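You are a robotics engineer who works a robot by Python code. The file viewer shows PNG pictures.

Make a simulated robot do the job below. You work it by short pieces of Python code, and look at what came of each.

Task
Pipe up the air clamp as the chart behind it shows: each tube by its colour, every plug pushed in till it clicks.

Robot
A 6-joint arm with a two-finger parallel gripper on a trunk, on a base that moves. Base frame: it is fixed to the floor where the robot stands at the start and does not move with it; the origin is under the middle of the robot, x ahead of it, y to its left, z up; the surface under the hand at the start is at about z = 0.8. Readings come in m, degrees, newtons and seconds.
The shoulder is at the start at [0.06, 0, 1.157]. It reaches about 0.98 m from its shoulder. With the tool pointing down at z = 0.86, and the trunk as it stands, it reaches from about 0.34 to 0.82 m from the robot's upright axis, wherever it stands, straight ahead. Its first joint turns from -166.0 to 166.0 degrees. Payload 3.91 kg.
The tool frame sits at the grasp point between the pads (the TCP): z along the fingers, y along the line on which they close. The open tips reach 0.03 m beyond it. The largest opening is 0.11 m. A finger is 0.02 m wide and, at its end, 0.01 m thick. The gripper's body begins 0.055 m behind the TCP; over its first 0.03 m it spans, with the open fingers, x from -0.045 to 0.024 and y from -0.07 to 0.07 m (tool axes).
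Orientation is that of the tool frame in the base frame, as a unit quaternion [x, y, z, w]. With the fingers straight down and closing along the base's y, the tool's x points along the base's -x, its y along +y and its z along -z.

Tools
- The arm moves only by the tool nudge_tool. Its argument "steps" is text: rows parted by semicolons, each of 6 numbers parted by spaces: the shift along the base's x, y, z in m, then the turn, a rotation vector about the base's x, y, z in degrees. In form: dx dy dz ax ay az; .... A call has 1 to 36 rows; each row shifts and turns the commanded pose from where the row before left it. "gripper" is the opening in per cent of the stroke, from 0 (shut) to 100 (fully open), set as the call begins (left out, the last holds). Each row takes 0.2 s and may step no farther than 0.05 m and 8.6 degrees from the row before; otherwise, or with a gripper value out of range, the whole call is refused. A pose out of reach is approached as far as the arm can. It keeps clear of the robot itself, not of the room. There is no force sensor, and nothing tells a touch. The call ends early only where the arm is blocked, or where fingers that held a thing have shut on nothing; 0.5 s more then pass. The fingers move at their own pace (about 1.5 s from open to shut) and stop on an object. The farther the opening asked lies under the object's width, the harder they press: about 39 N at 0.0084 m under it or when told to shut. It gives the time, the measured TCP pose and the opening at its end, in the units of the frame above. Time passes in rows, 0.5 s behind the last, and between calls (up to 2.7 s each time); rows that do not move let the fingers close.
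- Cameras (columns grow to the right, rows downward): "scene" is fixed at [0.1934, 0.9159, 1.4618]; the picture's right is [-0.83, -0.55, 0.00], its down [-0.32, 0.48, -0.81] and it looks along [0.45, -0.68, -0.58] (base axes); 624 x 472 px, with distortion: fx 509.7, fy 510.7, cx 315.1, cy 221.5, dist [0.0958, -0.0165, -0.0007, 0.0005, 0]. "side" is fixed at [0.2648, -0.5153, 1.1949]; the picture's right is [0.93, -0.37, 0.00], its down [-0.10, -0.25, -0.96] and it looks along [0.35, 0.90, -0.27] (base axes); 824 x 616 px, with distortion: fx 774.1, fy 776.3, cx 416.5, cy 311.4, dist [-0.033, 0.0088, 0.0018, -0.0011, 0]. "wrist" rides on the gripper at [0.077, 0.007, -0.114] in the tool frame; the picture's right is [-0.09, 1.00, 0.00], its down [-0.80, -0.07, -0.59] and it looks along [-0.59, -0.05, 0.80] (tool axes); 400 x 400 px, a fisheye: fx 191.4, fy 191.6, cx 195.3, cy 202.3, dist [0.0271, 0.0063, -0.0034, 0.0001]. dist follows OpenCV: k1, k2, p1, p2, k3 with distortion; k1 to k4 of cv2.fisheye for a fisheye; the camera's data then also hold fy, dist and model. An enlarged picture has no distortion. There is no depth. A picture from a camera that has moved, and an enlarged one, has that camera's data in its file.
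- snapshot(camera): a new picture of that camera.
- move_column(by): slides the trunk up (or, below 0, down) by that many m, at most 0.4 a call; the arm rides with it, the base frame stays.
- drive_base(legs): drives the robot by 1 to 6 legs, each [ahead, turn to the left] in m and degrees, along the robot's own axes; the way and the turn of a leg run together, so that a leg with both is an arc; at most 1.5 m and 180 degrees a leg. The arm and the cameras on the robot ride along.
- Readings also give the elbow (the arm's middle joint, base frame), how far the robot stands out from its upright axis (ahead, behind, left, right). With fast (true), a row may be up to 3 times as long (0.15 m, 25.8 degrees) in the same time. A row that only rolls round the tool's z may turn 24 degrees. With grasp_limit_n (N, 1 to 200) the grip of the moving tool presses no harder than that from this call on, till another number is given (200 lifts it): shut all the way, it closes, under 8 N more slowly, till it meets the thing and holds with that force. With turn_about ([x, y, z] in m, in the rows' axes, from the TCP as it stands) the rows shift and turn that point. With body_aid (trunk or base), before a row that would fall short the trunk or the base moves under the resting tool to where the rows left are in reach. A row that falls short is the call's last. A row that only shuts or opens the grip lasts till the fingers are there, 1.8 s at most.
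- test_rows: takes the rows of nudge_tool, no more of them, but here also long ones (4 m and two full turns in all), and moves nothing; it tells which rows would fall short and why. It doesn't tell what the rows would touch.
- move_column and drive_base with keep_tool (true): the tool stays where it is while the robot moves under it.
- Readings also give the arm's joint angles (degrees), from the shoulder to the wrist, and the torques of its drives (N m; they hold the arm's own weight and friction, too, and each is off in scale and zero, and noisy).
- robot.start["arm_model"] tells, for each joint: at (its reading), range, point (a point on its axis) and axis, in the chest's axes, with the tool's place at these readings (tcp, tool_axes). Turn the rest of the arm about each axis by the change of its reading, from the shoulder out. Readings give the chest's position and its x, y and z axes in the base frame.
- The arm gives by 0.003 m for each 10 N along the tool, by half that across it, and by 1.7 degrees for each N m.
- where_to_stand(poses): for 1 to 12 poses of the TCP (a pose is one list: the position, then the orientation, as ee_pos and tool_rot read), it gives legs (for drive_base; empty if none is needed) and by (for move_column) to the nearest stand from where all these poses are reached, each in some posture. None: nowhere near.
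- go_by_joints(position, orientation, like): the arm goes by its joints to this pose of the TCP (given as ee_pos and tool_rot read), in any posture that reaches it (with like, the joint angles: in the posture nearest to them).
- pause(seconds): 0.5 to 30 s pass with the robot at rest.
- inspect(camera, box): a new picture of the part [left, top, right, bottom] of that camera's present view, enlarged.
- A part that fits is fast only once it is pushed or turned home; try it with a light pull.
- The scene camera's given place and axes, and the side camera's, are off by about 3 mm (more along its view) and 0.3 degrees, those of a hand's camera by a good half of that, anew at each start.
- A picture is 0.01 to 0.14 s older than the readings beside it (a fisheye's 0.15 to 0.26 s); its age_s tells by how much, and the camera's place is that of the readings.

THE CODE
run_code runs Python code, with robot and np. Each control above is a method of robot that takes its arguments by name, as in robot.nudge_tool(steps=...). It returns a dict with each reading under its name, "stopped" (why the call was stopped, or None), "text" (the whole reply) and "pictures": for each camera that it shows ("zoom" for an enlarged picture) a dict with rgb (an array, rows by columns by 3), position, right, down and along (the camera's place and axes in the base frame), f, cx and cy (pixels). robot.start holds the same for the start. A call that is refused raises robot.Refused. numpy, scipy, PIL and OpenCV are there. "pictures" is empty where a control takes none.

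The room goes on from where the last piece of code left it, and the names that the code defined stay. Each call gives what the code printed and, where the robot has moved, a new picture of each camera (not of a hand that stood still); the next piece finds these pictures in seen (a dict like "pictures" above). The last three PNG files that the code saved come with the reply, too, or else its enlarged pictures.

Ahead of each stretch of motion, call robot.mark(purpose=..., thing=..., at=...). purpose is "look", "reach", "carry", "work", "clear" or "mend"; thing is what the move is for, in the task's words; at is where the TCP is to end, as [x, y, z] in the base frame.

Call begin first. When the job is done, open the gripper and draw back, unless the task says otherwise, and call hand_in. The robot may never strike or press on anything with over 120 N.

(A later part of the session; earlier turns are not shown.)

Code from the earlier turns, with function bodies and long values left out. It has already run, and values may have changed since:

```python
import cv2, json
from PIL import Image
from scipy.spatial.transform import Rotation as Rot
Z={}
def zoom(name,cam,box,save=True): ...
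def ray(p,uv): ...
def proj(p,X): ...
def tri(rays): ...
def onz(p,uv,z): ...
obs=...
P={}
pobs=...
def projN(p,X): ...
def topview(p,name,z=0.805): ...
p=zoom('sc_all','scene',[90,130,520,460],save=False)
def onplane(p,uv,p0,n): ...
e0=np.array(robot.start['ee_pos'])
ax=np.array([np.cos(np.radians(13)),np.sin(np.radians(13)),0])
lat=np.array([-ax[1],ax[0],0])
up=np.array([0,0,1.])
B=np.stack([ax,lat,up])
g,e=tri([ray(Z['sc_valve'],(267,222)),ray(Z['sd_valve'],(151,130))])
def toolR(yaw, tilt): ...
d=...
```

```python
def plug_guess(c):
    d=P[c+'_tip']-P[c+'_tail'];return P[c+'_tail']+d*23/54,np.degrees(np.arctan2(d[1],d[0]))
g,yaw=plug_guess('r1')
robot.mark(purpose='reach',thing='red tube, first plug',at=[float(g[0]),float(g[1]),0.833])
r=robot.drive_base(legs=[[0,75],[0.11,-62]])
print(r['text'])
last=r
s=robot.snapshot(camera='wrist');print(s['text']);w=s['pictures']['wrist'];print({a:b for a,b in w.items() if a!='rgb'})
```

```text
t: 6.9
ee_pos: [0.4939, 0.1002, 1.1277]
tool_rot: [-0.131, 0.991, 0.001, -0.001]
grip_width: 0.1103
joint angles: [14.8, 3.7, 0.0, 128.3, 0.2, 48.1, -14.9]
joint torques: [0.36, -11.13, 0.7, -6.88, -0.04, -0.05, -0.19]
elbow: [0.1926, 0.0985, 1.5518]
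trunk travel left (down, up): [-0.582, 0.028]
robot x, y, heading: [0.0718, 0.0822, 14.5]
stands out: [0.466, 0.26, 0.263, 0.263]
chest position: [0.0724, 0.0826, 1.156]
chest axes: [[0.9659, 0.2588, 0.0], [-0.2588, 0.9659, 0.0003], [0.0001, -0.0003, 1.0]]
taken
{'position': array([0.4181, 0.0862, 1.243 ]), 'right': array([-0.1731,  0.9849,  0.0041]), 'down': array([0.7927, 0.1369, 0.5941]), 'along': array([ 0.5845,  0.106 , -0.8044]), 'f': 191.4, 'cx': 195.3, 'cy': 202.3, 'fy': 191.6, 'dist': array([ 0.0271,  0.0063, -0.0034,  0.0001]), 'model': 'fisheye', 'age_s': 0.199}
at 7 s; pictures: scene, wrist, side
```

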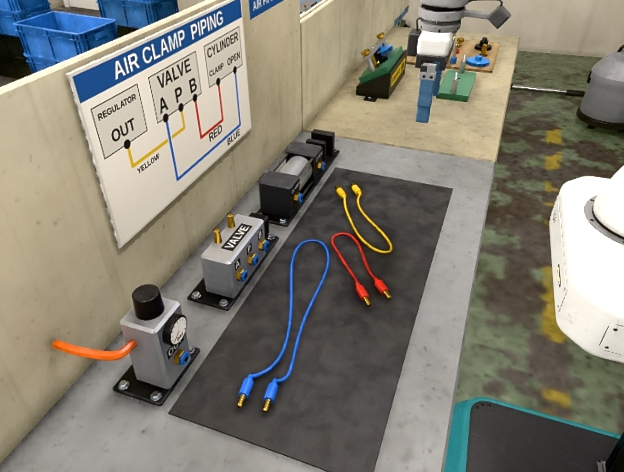

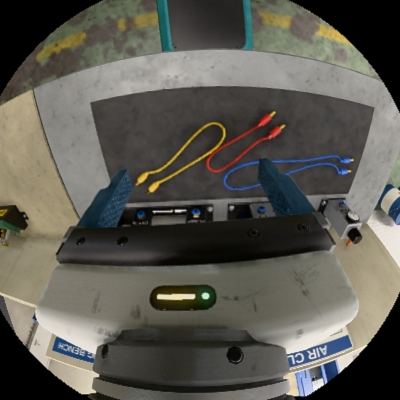

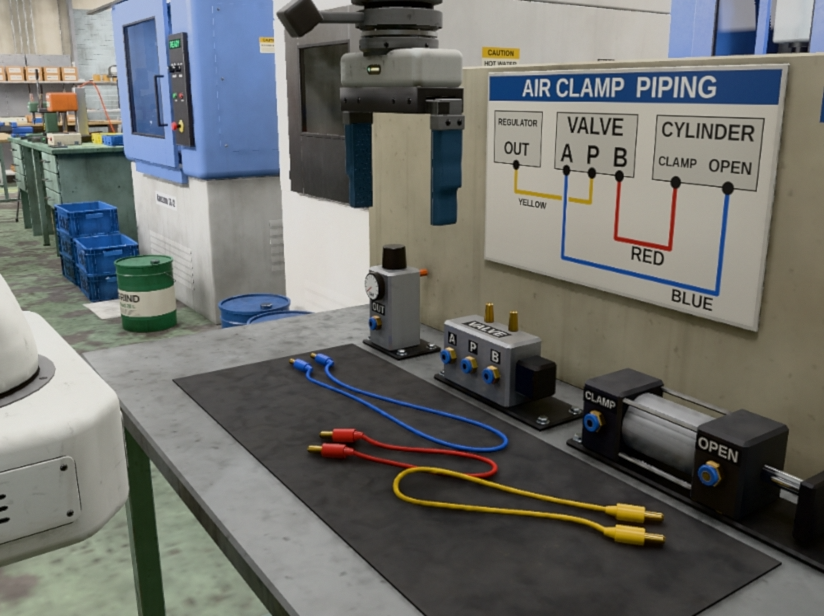

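```python
from scipy.optimize import least_squares
from scipy.ndimage import map_coordinates, gaussian_filter
FULL={k:robot.start['pictures'][k] for k in ['scene','side']}
def zoomat(name,cam,X,mag=6,save=True,full=None):
    p=full if full is not None else FULL[cam]
    H,W=p['rgb'].shape[:2];u,v=projN(p,X)[0];w,h=W/mag,H/mag
    l=np.clip(u-w/2,0,W-w);t=np.clip(v-h/2,0,H-h)
    q=zoom(name,cam,[round(l),round(t),round(l+w),round(t+h)],save);q['cam']=cam
    return q
for k in Z: Z[k]['cam']={'sc':'scene','sd':'side'}.get(k[:2],'wrist')
# plug model: s along the axis from the middle of the body
DIM=dict(rb=0.008,hb=0.013,rp=0.004,lp=0.018,rc0=0.005,rc1=0.0035,lc=0.010)
def parts(D=None):
    D=D or DIM
    hb=D['hb'];t=hb+D['lp'];c=0.0006
    return [[(hb,D['rp']),(t-0.0015,D['rp']),(t,D['rp']-0.0012)],
            [(-hb,D['rb']-c),(-hb+c,D['rb']),(hb-c,D['rb']),(hb,D['rb']-c)],
            [(-hb,D['rc0']),(-hb-D['lc'],D['rc1'])]]
def frame(a):
    a=a/np.linalg.norm(a);l=np.cross([0,0,1.],a);l/=np.linalg.norm(l);return a,l,np.cross(a,l)
def dirv(yaw,pit):
    y,p=np.radians([yaw,pit]);return np.array([np.cos(y)*np.cos(p),np.sin(y)*np.cos(p),np.sin(p)])
TH=np.linspace(0,2*np.pi,48,endpoint=False)
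def sil(p,c,a,D=None,step=4):
    # silhouette samples: local 3D coordinates, pixels, outward normals, part
    a,l,u=frame(a);F=np.stack([a,l,u]);hulls=[]
    for pr in parts(D):
        L=np.concatenate([np.stack([np.full_like(TH,s),r*np.cos(TH),r*np.sin(TH)],1) for s,r in pr])
        uv=projN(p,c+L@F);h=cv2.convexHull(uv.astype(np.float32),returnPoints=False)[:,0]
        hulls.append((L[h],uv[h]))
    out=[]
    for i,(L,uv) in enumerate(hulls):
        cen=uv.mean(0);L2=np.vstack([L,L[:1]]);uv2=np.vstack([uv,uv[:1]])
        seg=np.linalg.norm(np.diff(uv2,axis=0),axis=1);cs=np.r_[0,np.cumsum(seg)]
        for s in np.arange(0,cs[-1],step):
            j=min(np.searchsorted(cs,s,'right')-1,len(seg)-1);t=(s-cs[j])/max(seg[j],1e-9)
            q=uv2[j]*(1-t)+uv2[j+1]*t;d=(uv2[j+1]-uv2[j])/max(seg[j],1e-9);n=np.array([d[1],-d[0]])
            if n@(q-cen)<0:n=-n
            if any(cv2.pointPolygonTest(hulls[k][1].astype(np.float32),(float(q[0]),float(q[1])),True)>-2 for k in range(3) if k!=i):continue
            out.append(np.r_[L2[j]*(1-t)+L2[j+1]*t,q,n,i])
    return np.array(out)
def edges(p,S,rng,thr=5):
    if 'lab' not in p:
        lab=cv2.cvtColor(p['rgb'],cv2.COLOR_RGB2LAB).astype(float)*[0.45,1,1]
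        p['lab']=gaussian_filter(lab,(0.8,0.8,0))
    ts=np.arange(-rng,rng+0.01,0.5);pts=S[:,None,3:5]+ts[None,:,None]*S[:,None,5:7]
    pr=np.stack([map_coordinates(p['lab'][...,k],[pts[...,1],pts[...,0]],order=1,mode='nearest') for k in range(3)],-1)
    g=np.linalg.norm(pr[:,2:]-pr[:,:-2],axis=-1);w=np.exp(-0.5*(ts[1:-1]/rng/1.2)**2)
    j=(g*w).argmax(1);ok=(g[np.arange(len(j)),j]>thr*0.5)&(j>0)&(j<g.shape[1]-1)
    return S[:,3:5]+ts[1:-1][j][:,None]*S[:,5:7],ok
def fitplug(ps,c,yaw,pit,free=(1,1,1,1,1),masks=None,rngs=(14,8,5,3,3),prior=None):
    x=np.r_[c*1000,yaw,pit];x0=x.copy();sg=np.where(np.array(free)>0,30,1e-3) if prior is None else np.array(prior,float)
    for rng in rngs:
        dat=[]
        for i,p in enumerate(ps):
            S=sil(p,x[:3]/1000,dirv(*x[3:]));E,ok=edges(p,S,rng)
            ok&=~((S[:,7]==2)&(S[:,0]<-0.0222))
            if masks is not None and masks[i] is not None: ok&=masks[i](S,x)
            dat.append((S[ok],E[ok]))
        def res(y):
            F=np.stack(frame(dirv(*y[3:])))
            return np.concatenate([((projN(p,y[:3]/1000+S[:,:3]@F)-E)*S[:,5:7]).sum(1) for p,(S,E) in zip(ps,dat)]+[(y-x0)/sg])
        s=least_squares(res,x,loss='soft_l1',f_scale=0.7);x=s.x
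    return x[:3]/1000,x[3],x[4],np.median(np.abs(s.fun[:-5])),dat
def crop(p,pts,size=260,out=400,extra=None,cen=None):
    cen=pts.mean(0) if cen is None else cen;k=out/size
    M=np.array([[k,0,out/2-k*cen[0]],[0,k,out/2-k*cen[1]]]);im=cv2.warpAffine(p['rgb'],M,(out,out),flags=cv2.INTER_CUBIC)
    for ptsi,col in [(pts,(0,255,0))]+([(extra,(255,0,255))] if extra is not None else []):
        for q in ptsi@M[:,:2].T+M[:,2]: cv2.circle(im,(int(round(q[0]*8)),int(round(q[1]*8))),5,col,-1,cv2.LINE_AA,3)
    return im
SV={};rows=[[],[]]
for c,nm in [('b1','blue'),('b2','blue'),('r1','red'),('r2','red'),('y1','yel'),('y2','yel')]:
    g,yaw=plug_guess(c);d=P[c+'_tip']-P[c+'_tail'];pit=np.degrees(np.arcsin(d[2]/np.linalg.norm(d)))
    for i,pre in enumerate(['sc_','sd_']):
        p=Z[pre+nm];o,dd=ray(p,pobs[c+'_tip'][i][1]);T=P[c+'_tip'];off=o+dd*((T-o)@dd)-T
        f=fitplug([p],g+off,yaw,pit,prior=[.3,.3,.3,10,10]);SV[pre+c]=f
        print(c,pre,f[0],np.round(f[1:4],2))
        rows[i].append(crop(p,sil(p,f[0],dirv(f[1],f[2]))[:,3:5],size=[220,380][i],out=330))
Image.fromarray(np.vstack([np.hstack(r[::2]) for r in rows]+[np.hstack(r[1::2]) for r in rows])).save('fit.png')
e1=np.array(last['ee_pos']);read1=last;w1=w
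zoomat('sc_h1','scene',e1+[0,0,0.012],5);zoomat('sd_h1','side',e1+[0,0,0.018],4)
```

```text
b1 sc_ [0.5469 0.5686 0.8094] [113.61   7.48   1.42]
b1 sd_ [0.5419 0.5689 0.8066] [109.88   0.22   0.34]
b2 sc_ [0.5107 0.5545 0.8094] [113.45   8.05   1.49]
b2 sd_ [0.5057 0.5548 0.8068] [109.92   0.28   0.53]
r1 sc_ [0.5    0.2946 0.8117] [140.64   1.21   0.92]
r1 sd_ [0.4941 0.2949 0.8088] [142.36  -6.2    0.67]
r2 sc_ [0.4778 0.261  0.8108] [142.33   4.96   0.99]
r2 sd_ [0.4718 0.2614 0.8082] [144.96  -2.48   0.71]
y1 sc_ [0.7068 0.0256 0.8132] [-36.77  -1.44   0.81]
y1 sd_ [0.7008 0.0264 0.8071] [-35.6   -1.03   0.78]
y2 sc_ [ 0.683  -0.0062  0.813 ] [-38.05  -0.9    0.56]
y2 sd_ [ 0.6769 -0.0053  0.8071] [-36.86  -0.55   0.81]
at 7 s; pictures: fit.png, sc_h1.png, sd_h1.png
```

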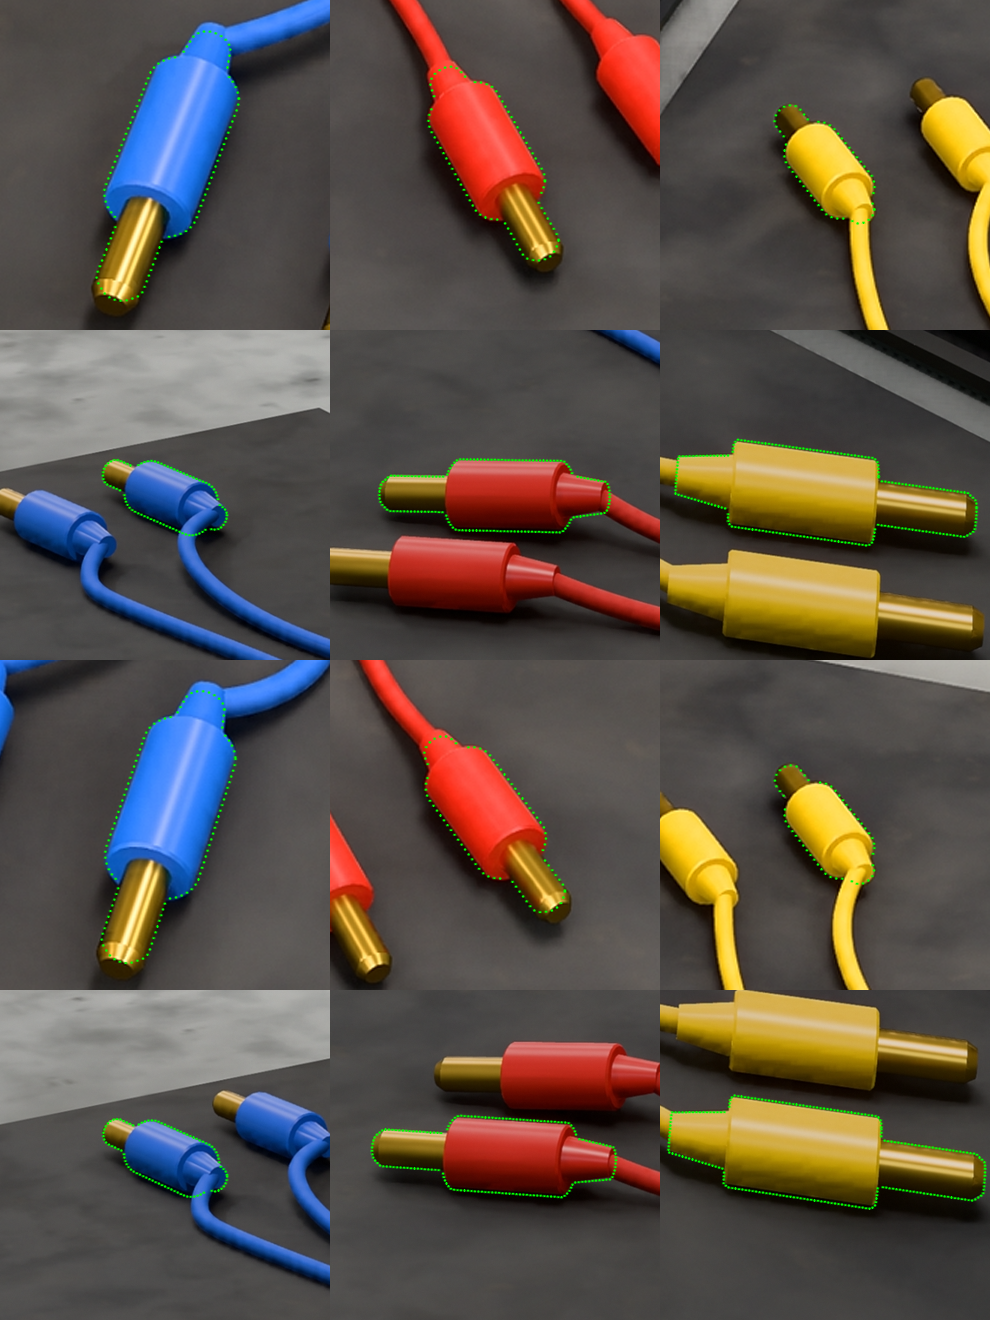

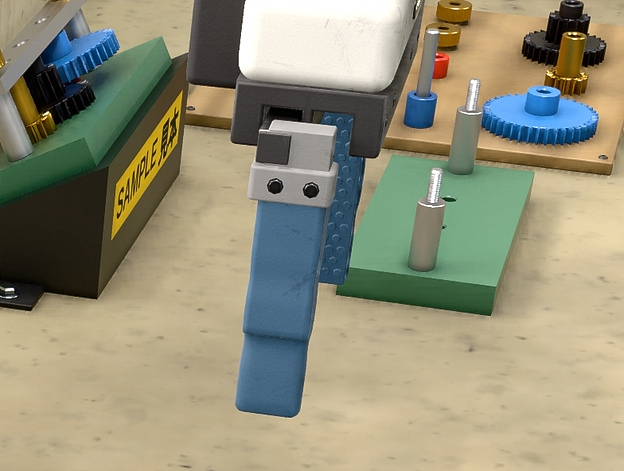

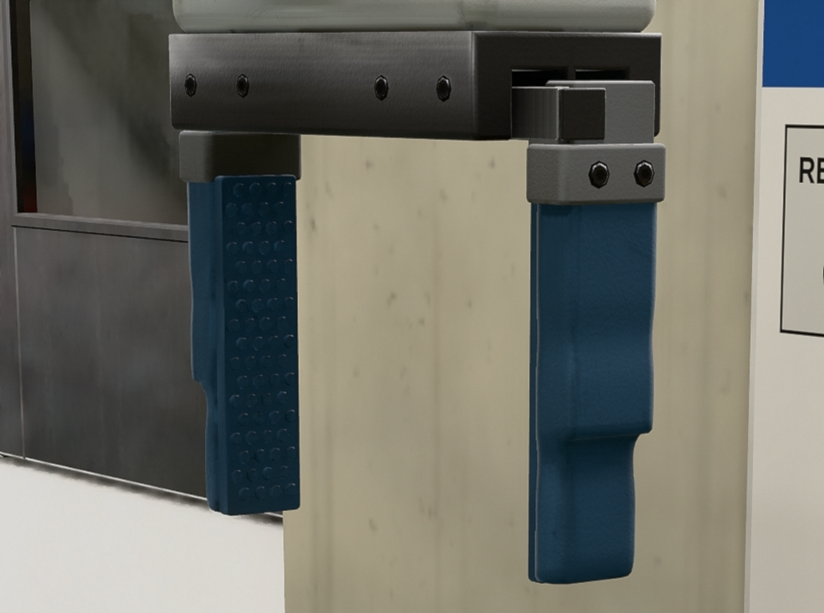

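```python
CORR={'scene':np.zeros(6),'side':np.zeros(6)}
def cp(p,corr=None):
    c=(corr or CORR)[p['cam']];R=Rot.from_rotvec(np.radians(c[3:])).as_matrix()
    q=dict(p);q['position']=p['position']+c[:3]/1000
    for k in ['right','down','along']:q[k]=R@p[k]
    return q
def rpose(r): return np.array(r['ee_pos'],float),Rot.from_quat(r['tool_rot']),r['grip_width']
HP=[rpose(robot.start),rpose(read1)]
HO=[(0,'sd_hand','R0',(105,111)),(0,'sd_hand','R1',(128,113)),(0,'sd_hand','R2',(194,116)),(0,'sd_hand','R3',(226,118)),
(0,'sd_hand','S+-',(359,203)),(0,'sd_hand','S--',(413,202)),(0,'sc_f1','S-+',(265,175)),(0,'sc_f1','S++',(302,182)),
(0,'sd_f1','T0+',(209,338.5)),(0,'sc_f1','T0-',(348.5,314.5)),
(1,'sd_h1','R0',(190,85)),(1,'sd_h1','R1',(242,86)),(1,'sd_h1','R2',(381,88)),(1,'sd_h1','R3',(444,89)),
(1,'sd_h1','S+-',(599,174)),(1,'sd_h1','S--',(645,173)),(1,'sc_h1','S-+',(275,186)),(1,'sc_h1','S++',(311,189.5)),(1,'sd_h1','T0+',(263,512))]
def hfeat(n,h,w):
    xr,y1,y2,zr,xs,ys,zs,zt=h/1000;sg={'+':1,'-':-1,'0':0}
    if n[0]=='R':return np.array([xr,[y1,y2,-y2,-y1][int(n[1])],zr])
    if n[0]=='S':return np.array([sg[n[1]]*xs,sg[n[2]]*(w/2+ys),zs])
    return np.array([sg[n[1]]*0.01,sg[n[2]]*w/2,zt])
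ALL={**obs,**pobs,'gauge':[('sc_reg',(370,85)),('sd_reg',(217,99))],'sil':[('sc_valve',(191,30)),('sd_valve',(414,19))]}
PORTS=['OUT','A','P','B','CLAMP','OPEN']
def BA():
    global Hh
    names=list(ALL);X0=np.array([tri([ray(Z[n],uv) for n,uv in ALL[k]])[0] for k in names])*1000
    h0=np.array([22,55,33,-68,5.5,15,-48,30.]);nh=len(HP)
    def un(x): return {'scene':x[:6],'side':x[6:12]},x[12:20],x[20:20+6*nh].reshape(nh,6),x[20+6*nh:].reshape(-1,3)
    def res(x):
        corr,h,dp,X=un(x);r=[x[:3]/3,x[3:6]/.3,x[6:9]/3,x[9:12]/.3,(h-h0)/[10,10,10,10,10,10,10,.7],(dp/[.8,.8,.8,.15,.15,.15]).ravel()]
        C={}
        def cam(n):
            if n not in C:C[n]=cp(Z[n],corr)
            return C[n]
        for k,Xi in zip(names,X):
            for n,uv in ALL[k]:r.append((projN(cam(n),Xi/1000)[0]-uv)/(0.7 if k in PORTS else 2))
        for i,n,f,uv in HO:
            p,R,w=HP[i];r.append((projN(cam(n),p+dp[i,:3]/1000+(Rot.from_rotvec(np.radians(dp[i,3:]))*R).apply(hfeat(f,h,w)))[0]-uv)/1.5)
        D=dict(zip(names,X));z=np.array([D[k][2] for k in PORTS]);r.append((z-z.mean())/0.15)
        z=np.array([D[c+e][2] for c in ['b1','b2','y1','y2'] for e in ['_tip','_tail']]);r.append((z-z.mean())/0.5)
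        return np.concatenate(r)
    s=least_squares(res,np.r_[np.zeros(12),h0,np.zeros(6*nh),X0.ravel()],loss='soft_l1',f_scale=2)
    corr,h,dp,X=un(s.x);CORR.update(corr);Hh=h
    print(corr,h,dp,'rms',np.sqrt(np.mean(s.fun**2)),np.abs(s.fun).max(),sep='\n')
    for k,Xi in zip(names,X):P[k]=Xi/1000
BA()
for k in P:print(k,P[k])
d=P['OUT']-P['OPEN'];print(np.degrees(np.arctan2(d[1],d[0]))-90)
for k in PORTS:print(k,B@P[k])
# measure the plug's size in the best view
for c,n in [('y1','sd_yel'),('y2','sd_yel'),('r1','sd_red'),('r2','sd_red'),('b1','sc_blue'),('b2','sc_blue')]:
    p=cp(Z[n]);g,yaw=plug_guess(c);d=P[c+'_tip']-P[c+'_tail']
    S=sil(p,g,d);E,ok=edges(p,S,8);off=((E-S[:,3:5])*S[:,5:7]).sum(1)*((g-p['position'])@p['along'])/p['f']*1000
    a2=projN(p,g+d)[0]-projN(p,g)[0];sd=np.sign(S[:,5]*a2[1]-S[:,6]*a2[0])
    out=[]
    for m in [(S[:,7]==0)&(S[:,0]>.016)&(S[:,0]<.029),(S[:,7]==1)&(abs(S[:,0])<.011)]:
        out.append((np.median(off[m&(sd>0)])+np.median(off[m&(sd<0)]))/2)
    print(c,np.round(out,2))
```

```text
{'scene': array([-0.719 , -0.1767,  0.7358,  0.245 ,  0.1226, -0.1108]), 'side': array([ 1.1651,  0.0419,  0.9374,  0.0552, -0.0715,  0.0116])}
[ 23.0273  46.0355  25.2442 -64.1012   5.5265  16.7378 -48.809   30.0763]
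[[ 0.5199 -0.0611 -0.2963  0.0405  0.0511 -0.0862]
 [-0.5558  0.0707  0.1746  0.0536  0.0172 -0.0124]]
rms
0.3041770171928112
1.0326162974275424
OUT [0.6297 0.6006 0.8486]
A [0.6729 0.4114 0.8486]
P [0.6833 0.3666 0.8486]
B [0.6935 0.3214 0.8486]
CLAMP [0.7337 0.1471 0.8486]
OPEN [0.7671 0.0008 0.8486]
b1_tip [0.5328 0.5999 0.8087]
b1_tail [0.5521 0.5494 0.8088]
b2_tip [0.4965 0.586  0.8086]
b2_tail [0.5158 0.5354 0.8089]
r1_tip [0.4712 0.3163 0.8067]
r1_tail [0.5147 0.2833 0.8124]
r2_tip [0.4478 0.2813 0.8079]
r2_tail [0.4934 0.2511 0.8098]
y1_tip [0.7275 0.0085 0.8089]
y1_tail [0.6843 0.0411 0.8091]
y2_tip [ 0.7035 -0.0235  0.8089]
y2_tail [0.6607 0.0099 0.8088]
gauge [0.6317 0.6013 0.9085]
sil [0.7376 0.4046 0.9206]
12.905489682865536
OUT [0.7486 0.4435 0.8486]
A [0.7482 0.2494 0.8486]
P [0.7483 0.2035 0.8486]
B [0.748  0.1571 0.8486]
CLAMP [ 0.748  -0.0217  0.8486]
OPEN [ 0.7476 -0.1718  0.8486]
y1 [-0.2  -0.41]
y2 [-0.16 -0.43]
r1 [-0.05 -0.45]
r2 [ 0.   -0.47]
b1 [-0.5  -0.47]
b2 [-0.44 -0.44]
at 7 s; pictures: none, as the robot has not moved
```

```python
DIM.update(rb=0.00755,rp=0.0037,rc0=0.0048,rc1=0.0032)
YAW=12.9;ax=dirv(YAW,0);lat=np.cross(up,ax);B=np.stack([ax,lat,up])
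PL={}
for c,nm in [('b1','blue'),('b2','blue'),('r1','red'),('r2','red'),('y1','yel'),('y2','yel')]:
    g,yaw=plug_guess(c);d=P[c+'_tip']-P[c+'_tail'];pit=np.degrees(np.arcsin(d[2]/np.linalg.norm(d)))
    f=fitplug([cp(Z['sc_'+nm]),cp(Z['sd_'+nm])],g,yaw,pit,rngs=(6,4,3,3));PL[c]=f[:3];print(c,f[0],np.round(f[1:4],2))
from scipy.interpolate import BSpline
def ypr(R):
    M=(R*Rot.from_quat([0,1,0,0]).inv()).as_euler('ZYX',degrees=True);return np.array([M[0],-M[1],M[2]])
def toolR(yaw,tilt=0,roll=0): return Rot.from_euler('ZYX',[yaw,-tilt,roll],degrees=True)*Rot.from_quat([0,1,0,0])
CMD=np.r_[last['ee_pos'],ypr(Rot.from_quat(last['tool_rot']))]
def curve(ways,vmax=0.04,wmax=8.0,v0=0.3,v1=0.2,acc=0.3):
    # smooth path from CMD by the control poses (x y z yaw tilt roll), eased at both ends
    W=np.array([CMD]+[np.array(w,float) for w in ways]);k=min(2,len(W)-1)
    t=np.r_[[0]*k,np.linspace(0,1,len(W)-k+1),[1]*k];Q=BSpline(t,W,k)(np.linspace(0,1,801))
    d=np.diff(Q,axis=0);ds=np.maximum(np.linalg.norm(d[:,:3],axis=1)/vmax,np.linalg.norm(d[:,3:],axis=1)/wmax)+1e-12
    s=np.r_[0,np.cumsum(ds)];n=1
    while True:
        i=np.arange(n);v=np.minimum(1,np.minimum(v0+acc*i,v1+acc*i[::-1]))
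        if v.sum()>=s[-1]:break
        n+=1
    ss=np.cumsum(v)/v.sum()*s[-1]
    return np.stack([np.interp(ss,s,Q[:,j]) for j in range(6)],1)
def rowtext(Q):
    prev=CMD;out=[]
    for q in Q:
        rv=np.degrees((toolR(*q[3:])*toolR(*prev[3:]).inv()).as_rotvec())
        out.append(' '.join('%.5f'%a for a in q[:3]-prev[:3])+' '+' '.join('%.3f'%a for a in rv));prev=q
    return '; '.join(out)
LOG=[]
def run(Q,**kw):
    global CMD,last
    r=robot.nudge_tool(steps=rowtext(Q),**kw);CMD=np.array(Q[-1],float);last=r
    m=np.r_[r['ee_pos'],ypr(Rot.from_quat(r['tool_rot']))];LOG.append((CMD.copy(),{k:v for k,v in r.items() if k!='pictures'}))
    e=m-CMD;e[3]=(e[3]+180)%360-180
    print('rows',len(Q),'t',r['t'],'stopped',r['stopped'],'pos',m[:3],'err mm',np.round(e[:3]*1000,1),'deg',np.round(e[3:],2),'w',r['grip_width'])
    print('   q',r['joint angles'],'tau',r['joint torques'],'chest',r['chest position'])
    if r['stopped']: print(r['text'])
    return r
def test(Q):
    t=robot.test_rows(steps=rowtext(Q))['text'];print('test:',t);return t
def mark(pu,th,at): robot.mark(purpose=pu,thing=th,at=[round(float(a),4) for a in at[:3]])
g,yaw,pit=PL['r1']
hov=np.r_[g[:2],0.862,yaw,0,0]
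Q=curve([np.r_[g[:2],0.94,yaw,0,0],hov]);print(len(Q));test(Q)
```

```text
b1 [0.5436 0.5711 0.8088] [110.89  -0.31   0.46]
b2 [0.5074 0.5572 0.8089] [110.93  -0.39   0.04]
r1 [0.4962 0.2975 0.8101] [143.93  -5.67   0.04]
r2 [0.474  0.2642 0.8092] [146.28  -1.85   0.48]
y1 [0.7027 0.0273 0.8089] [-36.35  -0.76   0.02]
y2 [ 0.6789 -0.0043  0.8088] [-37.24   0.03   0.48]
20
test: every row is in reach
at 7 s; pictures: scene, wrist, side
```

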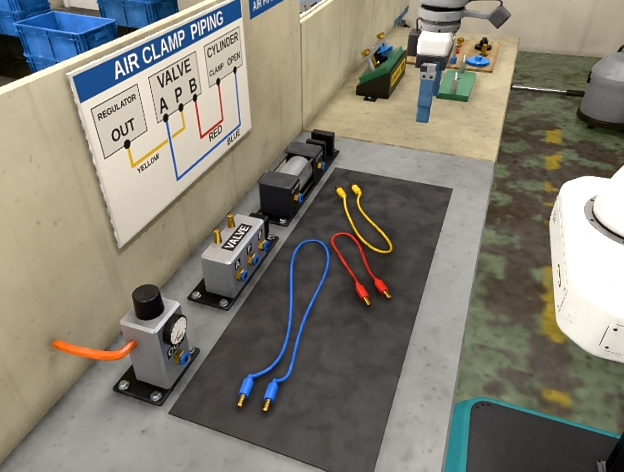

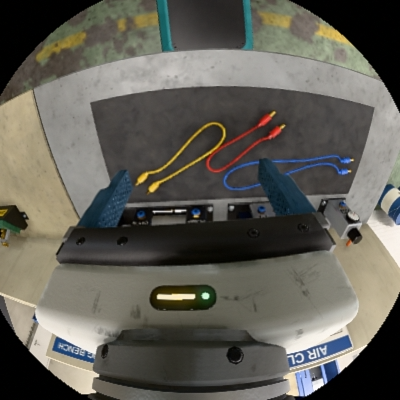

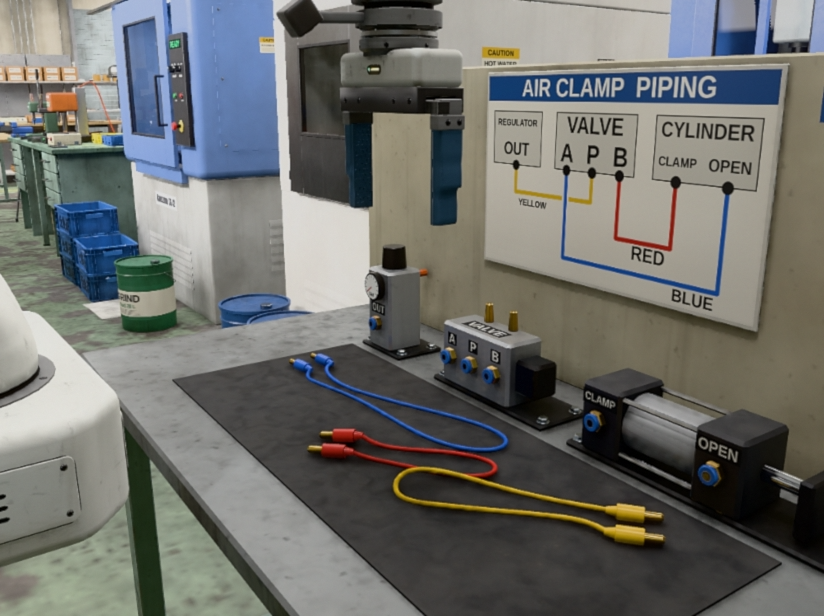

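```python
g,yaw,pit=PL['r1'];gp=g-0.0015*dirv(yaw,0)
mark('reach','red tube, first plug',np.r_[gp[:2],0.833])
Q=curve([np.r_[gp[:2],0.94,yaw,0,0],np.r_[gp[:2],0.858,yaw,0,0]])
r=run(Q,gripper=29)
def look(tag,X,wrist=True,mag=6,save=False):
    o={}
    o['sc']=zoomat('sc_'+tag,'scene',X,mag,save);o['sd']=zoomat('sd_'+tag,'side',X,mag,save)
    if wrist:
        w=robot.snapshot(camera='wrist')['pictures']['wrist'];w['cam']='wrist';Z['wf_'+tag]=w
        o['w']=zoomat('w_'+tag,'wrist',X,4,save,full=w)
    return o
read2=r
o=look('h2',np.array(r['ee_pos'])+[0,0,0.005],wrist=False,mag=4.5,save=True)
w=robot.snapshot(camera='wrist')['pictures']['wrist'];w['cam']='wrist';Z['wf_h2']=w;zoomat('w_h2','wrist',g,3.5,True,full=w)
for rr,ww in [(robot.start,robot.start['pictures']['wrist']),(read1,w1),(r,w)]:
    p,R,_=rpose(rr);print(R.inv().apply(ww['position']-p),R.inv().apply(ww['along']),R.inv().apply(ww['right']))
p,R,wd=rpose(r)
for n in ['sc_h2','sd_h2']:
    print(n,{f:np.round(projN(cp(Z[n]),p+R.apply(hfeat(f,Hh,wd)))[0],1).tolist() for f in ['S++','S-+','S+-','S--','T++','T-+','T+-','T--','R0','R1','R2','R3']})
```

```text
rows 20 t 11.4 stopped None pos [0.4964 0.2974 0.8596] err mm [-1.   0.7  1.6] deg [-0.04 -0.    0.  ] w 0.0322
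   q [-13.5, 43.7, 0.0, 124.4, 0.0, 11.9, -115.4] tau [-0.01, -20.15, 0.66, -3.05, -0.1, 0.04, -0.18] chest [0.0724, 0.083, 1.156]
[ 0.0771  0.0072 -0.1161] [-0.5907 -0.0526  0.8052] [-0.0903  0.9959 -0.0011]
[ 0.077   0.0064 -0.1152] [-0.5934 -0.0513  0.8033] [-0.0888  0.9961 -0.002 ]
[ 0.0775  0.0057 -0.1146] [-0.5926 -0.0525  0.8039] [-0.0879  0.9962  0.0002]
sc_h2 {'S++': [385.9, 110.1], 'S-+': [398.9, 126.8], 'S+-': [230.5, 147.9], 'S--': [242.1, 165.4], 'T++': [329.6, 264.7], 'T-+': [351.1, 296.2], 'T+-': [257.3, 283.7], 'T--': [277.8, 315.8], 'R0': [399.1, 46.1], 'R1': [351.1, 57.4], 'R2': [231.9, 85.4], 'R3': [181.6, 97.2]}
sd_h2 {'S++': [379.7, 197.7], 'S-+': [337.3, 193.9], 'S+-': [466.2, 116.5], 'S--': [426.4, 113.2], 'T++': [427.1, 469.3], 'T-+': [353.4, 461.2], 'T+-': [467.7, 420.8], 'T--': [396.3, 413.2], 'R0': [427.8, 161.5], 'R1': [456.1, 134.8], 'R2': [519.7, 74.6], 'R3': [544.1, 51.6]}
at 11 s; pictures: scene, wrist, side, sc_h2.png, sd_h2.png, w_h2.png
```

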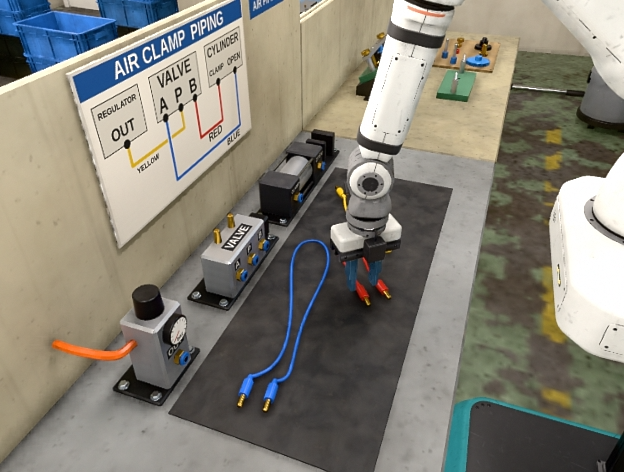

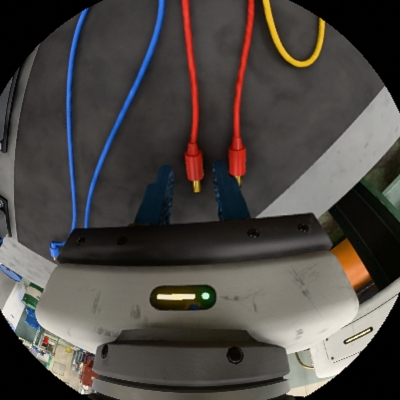

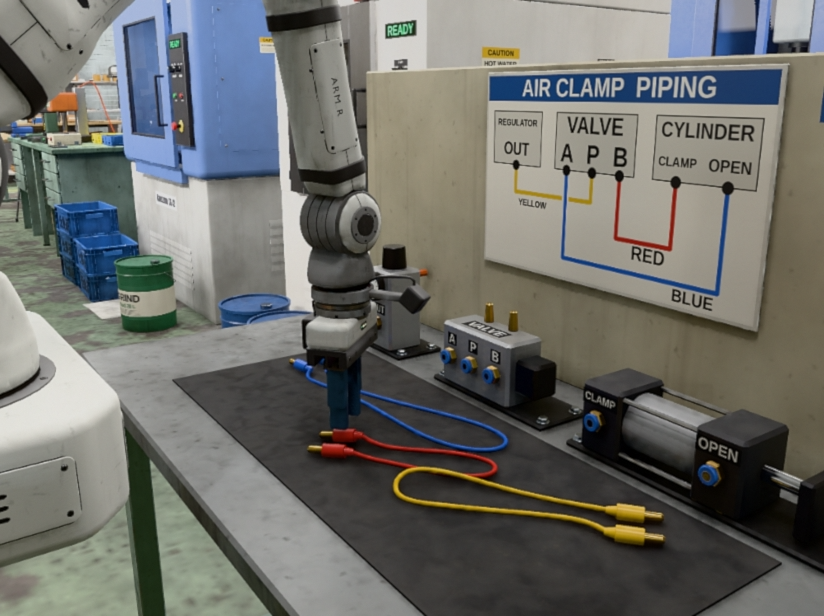

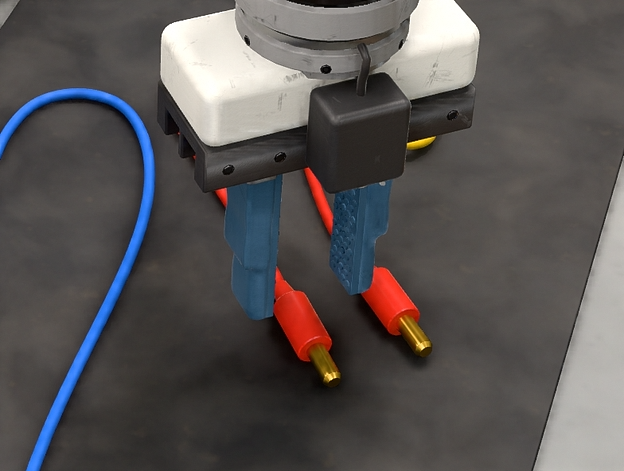

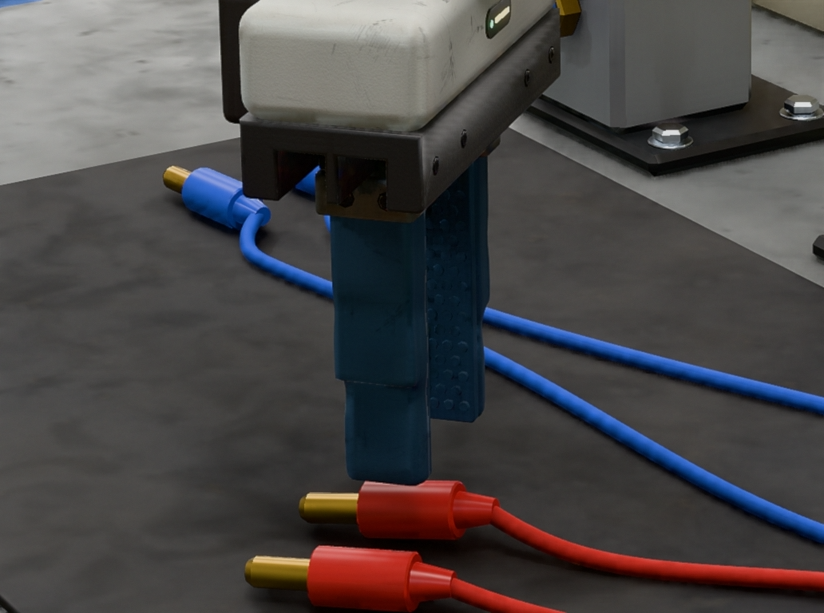

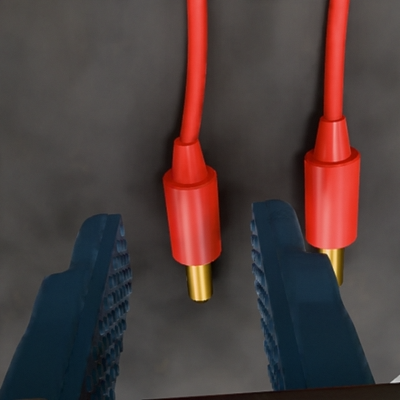

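```python
def hfeat(n,h,w):
    xr,y1,y2,zr,xs,ys,zs,zt=h/1000;sg={'+':1,'-':-1,'0':0}
    if n[0] in 'RQ':return np.array([xr if n[0]=='R' else -xr,[y1,y2,-y2,-y1][int(n[1])],zr])
    if n[0]=='S':return np.array([sg[n[1]]*xs,sg[n[2]]*(w/2+ys),zs])
    return np.array([sg[n[1]]*0.01,sg[n[2]]*w/2,zt])
HP.append(rpose(read2))
HO+=[(2,'sd_h2','R0',(435.5,165)),(2,'sd_h2','R1',(463.5,139)),(2,'sd_h2','R2',(528,78)),(2,'sd_h2','R3',(552,55)),(2,'sd_h2','S++',(382,200)),
(2,'sc_h2','Q3',(228,169)),(2,'sc_h2','Q2',(280,157.5)),(2,'sc_h2','Q0',(452,115))]
BA()
for c,nm in [('b1','blue'),('b2','blue'),('r1','red'),('r2','red'),('y1','yel'),('y2','yel')]:
    g,yaw=plug_guess(c);d=P[c+'_tip']-P[c+'_tail'];pit=np.degrees(np.arcsin(d[2]/np.linalg.norm(d)))
    f=fitplug([cp(Z['sc_'+nm]),cp(Z['sd_'+nm])],g,yaw,pit,rngs=(6,4,3,3));PL[c]=f[:3];print(c,f[0],np.round(f[1:4],2))
for k in PORTS:print(k,P[k],B@P[k])
for ww,rr in [(robot.start['pictures']['wrist'],robot.start),(w1,read1),(Z['wf_h2'],read2)]:
    print(ww['position']-rpose(rr)[1].apply([0.077,0.007,-0.114]),rr['ee_pos'])
print(CMD)
p=Z['w_h2'];S=np.vstack([sil(p,PL[c][0],dirv(*PL[c][1:]))[:,3:5] for c in ['r1','r2']])
Image.fromarray(crop(p,S,400,800,cen=np.array([200,200.]))).save('fit.png')
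```

```text
{'scene': array([-2.1527, -0.3924,  0.6977,  0.2435,  0.0902, -0.0488]), 'side': array([ 1.6902,  0.5734,  0.5303,  0.0813, -0.1301,  0.1018])}
[ 23.3368  45.9889  25.3119 -63.9384   5.4507  16.4582 -48.7251  30.0522]
[[ 0.3129  0.0189 -0.2424  0.0693  0.1264 -0.0513]
 [-1.0249  0.2473  0.3805  0.0487  0.0554  0.0075]
 [ 0.6277 -0.2802 -0.2194  0.0371  0.0404 -0.0499]]
rms
0.37471490070812935
2.2667040723794494
b1 [0.5427 0.5715 0.8094] [110.96  -0.28   0.44]
b2 [0.5064 0.5576 0.8095] [111.09  -0.35   0.07]
r1 [0.4957 0.298  0.8106] [143.96  -5.73   0.05]
r2 [0.4735 0.2646 0.8096] [146.37  -1.88   0.45]
y1 [0.7023 0.0281 0.8096] [-36.29  -0.69   0.03]
y2 [ 0.6786 -0.0035  0.8095] [-37.13   0.05   0.45]
OUT [0.6286 0.6011 0.8493] [0.7469 0.4456 0.8493]
A [0.672  0.412  0.8493] [0.7471 0.2516 0.8493]
P [0.6825 0.3673 0.8493] [0.7472 0.2057 0.8493]
B [0.6927 0.3221 0.8493] [0.7471 0.1593 0.8493]
CLAMP [0.7331 0.148  0.8493] [ 0.7476 -0.0194  0.8493]
OPEN [0.7666 0.0018 0.8493] [ 0.7477 -0.1694  0.8493]
[ 0.4111 -0.092   1.1296] [0.4112, -0.0922, 1.1275]
[0.494  0.0996 1.1289] [0.4939, 0.1002, 1.1277]
[0.4975 0.2981 0.8602] [0.4964, 0.2974, 0.8596]
[  0.4974   0.2967   0.858  143.9307   0.       0.    ]
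at 11 s; pictures: fit.png
```

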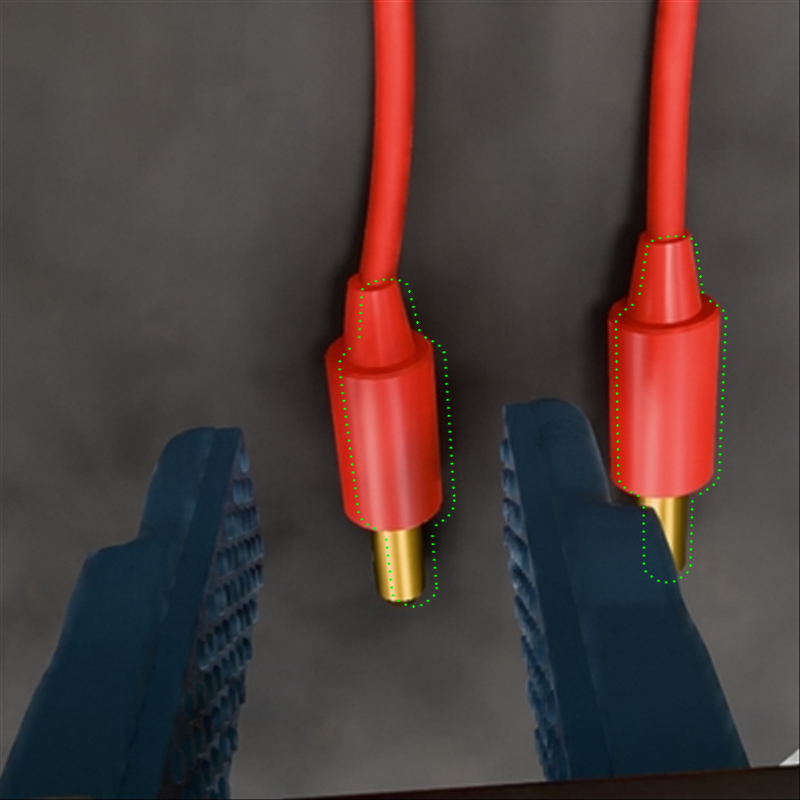

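```python
CMD[:3]=[0.4970,0.2971,0.8594]
g,yaw,pit=PL['r1'];gp=g-0.0015*dirv(yaw,0)
r=run(curve([np.r_[gp[:2],0.8337,yaw,0,0]],vmax=0.02))
r=run(np.array([CMD]),gripper=0)
def ov(o,c,a,name='fit',extra=None):
    ims=[]
    for k,sz in [('sc',300),('sd',460),('w',330)]:
        if k not in o:continue
        p=cp(o[k]) if k!='w' else o[k];S=sil(p,c,a)[:,3:5]
        ims.append(crop(p,S,sz,480,extra=None if extra is None else projN(p,extra),cen=projN(p,c+0.012*a)[0]))
    Image.fromarray(np.hstack(ims)).save(name+'.png')
o=look('g1',g);ov(o,g,dirv(yaw,pit))
```

```text
rows 4 t 12.6 stopped None pos [0.4964 0.2971 0.8344] err mm [-0.5  0.   0.7] deg [-0.21 -0.    0.  ] w 0.0322
   q [-13.5, 47.6, 0.0, 123.2, 0.1, 9.2, -115.4] tau [-0.16, -20.75, 0.71, -2.47, -0.03, -0.12, -0.15] chest [0.0725, 0.0829, 1.156]
rows 1 t 13.4 stopped None pos [0.4959 0.2962 0.8333] err mm [-1.  -0.9 -0.4] deg [-0.21 -0.    0.  ] w 0.0134
   q [-13.5, 47.6, 0.0, 123.4, 0.1, 9.1, -115.4] tau [0.28, -20.75, 0.64, -2.56, -0.08, -0.01, -0.17] chest [0.0725, 0.0829, 1.156]
at 13 s; pictures: scene, wrist, side, fit.png
```

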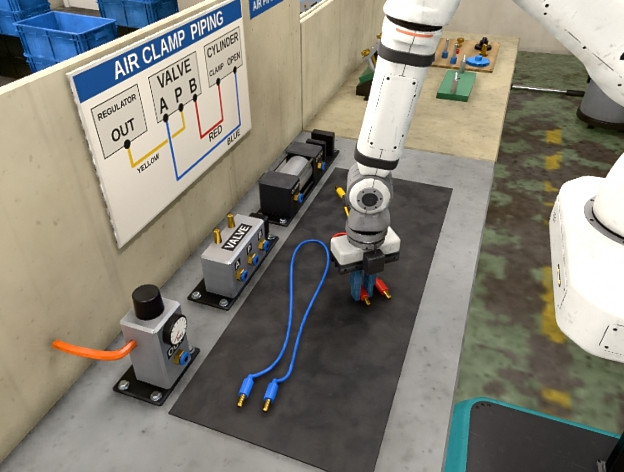

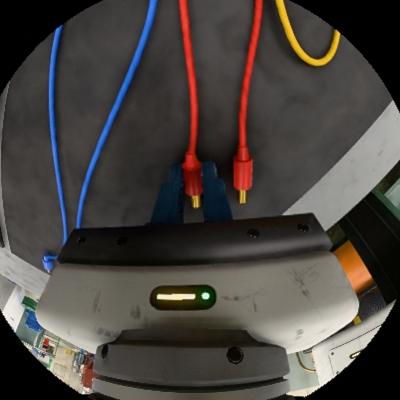

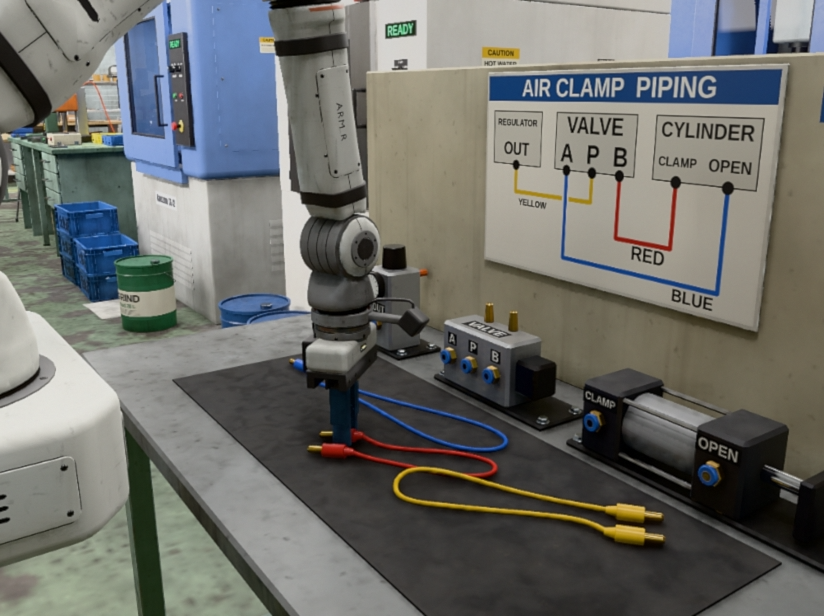

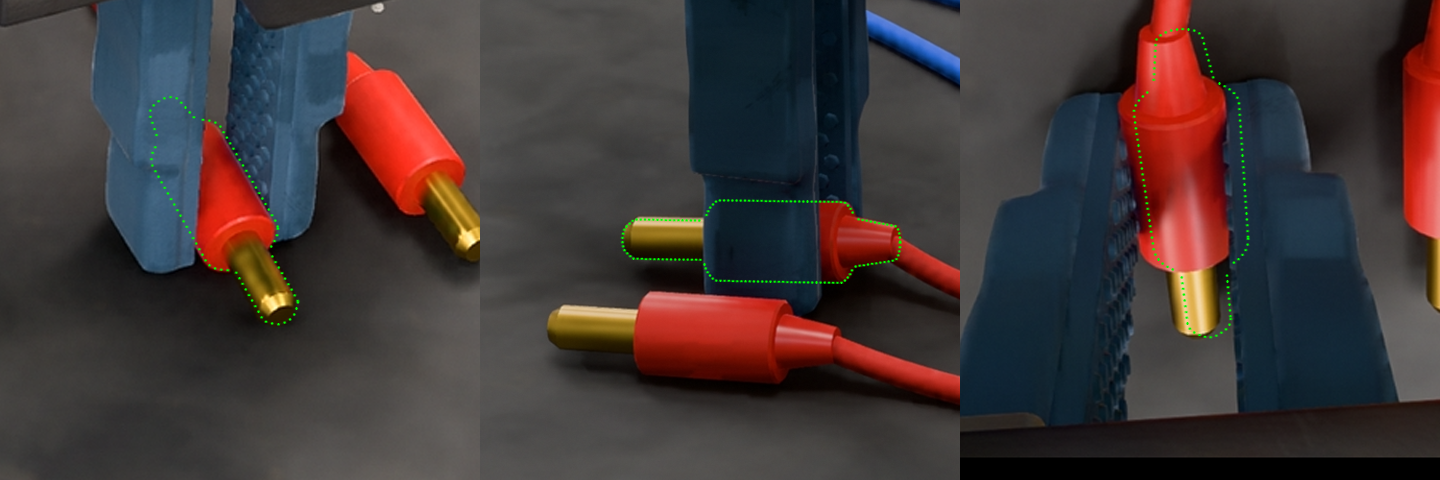

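```python
def sethold(c,a):
    global HC,HA
    R=toolR(*CMD[3:]);HC=R.inv().apply(c-CMD[:3]);HA=R.inv().apply(a);HC[1]=0;HA[1]=0;HA/=np.linalg.norm(HA);print('in hand',HC*1000,HA)
def portpose(k,gap,off=(0,0,0)):
    # gap: from the pin's tip to the port's face
    tilt=np.degrees(np.arctan2(HA[2],-HA[0]))*1.0
    tilt=min([tilt,-tilt],key=lambda t:np.linalg.norm(toolR(YAW,t).apply(HA)-ax))
    R=toolR(YAW,tilt);c=P[k]-(0.031+gap)*ax+np.array(off)@B
    return np.r_[c-R.apply(HC),YAW,tilt,0]
sethold(g,dirv(yaw,pit))
T=portpose('B',0.006);print(T,toolR(*T[3:]).apply(HA))
mark('carry','red tube plug to valve port B',T)
w1_=CMD+[0,0,0.06,0,0,0]
w2_=portpose('B',0.05,(0,0,0.012));w2_[3]+=8
Q=curve([w1_,w2_,T],vmax=0.03);print(Q)
if 'every row' in test(Q):
    r=run(Q)
    R=toolR(*CMD[3:]);c=CMD[:3]+R.apply(HC);a=R.apply(HA)
    def ring(k,rad=0.0045,s=0): return P[k]+s*ax+rad*(np.cos(TH[::2])[:,None]*lat+np.sin(TH[::2])[:,None]*up)
    o=look('s1',c+0.015*a);ov(o,c,a,extra=ring('B'))
```

```text
in hand [-1.5     0.     23.1142] [-0.995   0.      0.0998]
[ 0.6529  0.313   0.8721 12.9     5.7298  0.    ] [0.9748 0.2233 0.    ]
[[  0.4972   0.2971   0.8425 143.5995   0.0166   0.    ]
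 [  0.5003   0.2973   0.8593 140.2412   0.173    0.    ]
 [  0.5068   0.2976   0.8725 133.2352   0.4992   0.    ]
 [  0.5139   0.298    0.88   125.4507   0.8617   0.    ]
 [  0.5211   0.2984   0.8845 117.6662   1.2241   0.    ]
 [  0.5282   0.2988   0.8871 109.8816   1.5866   0.    ]
 [  0.5354   0.2991   0.8886 102.0971   1.949    0.    ]
 [  0.5425   0.2995   0.8892  94.3126   2.3115   0.    ]
 [  0.5497   0.2999   0.8892  86.5281   2.674    0.    ]
 [  0.5569   0.3003   0.8886  78.7436   3.0361   0.    ]
 [  0.5643   0.3008   0.8879  70.9589   3.3954   0.    ]
 [  0.5722   0.3013   0.8871  63.1741   3.7508   0.    ]
 [  0.5805   0.302    0.8861  55.389    4.1013   0.    ]
 [  0.5894   0.3029   0.8849  47.6037   4.4457   0.    ]
 [  0.5991   0.3039   0.8835  39.818    4.7817   0.    ]
 [  0.6099   0.3053   0.8817  32.0318   5.1055   0.    ]
 [  0.6227   0.3072   0.8793  24.2448   5.4091   0.    ]
 [  0.6358   0.3094   0.8765  18.0141   5.6221   0.    ]
 [  0.6474   0.3118   0.8736  14.1353   5.7181   0.    ]
 [  0.6529   0.313    0.8721  12.9      5.7298   0.    ]]
test: every row is in reach
rows 20 t 17.9 stopped None pos [0.6529 0.3148 0.8715] err mm [-0.   1.8 -0.6] deg [-0.02  0.06  0.15] w 0.0134
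   q [-7.8, 50.6, 0.0, 100.4, -2.2, 23.3, 11.9] tau [0.58, -24.53, 0.62, -4.91, -0.09, -0.22, -0.2] chest [0.0726, 0.083, 1.156]
at 18 s; pictures: scene, wrist, side, fit.png
```

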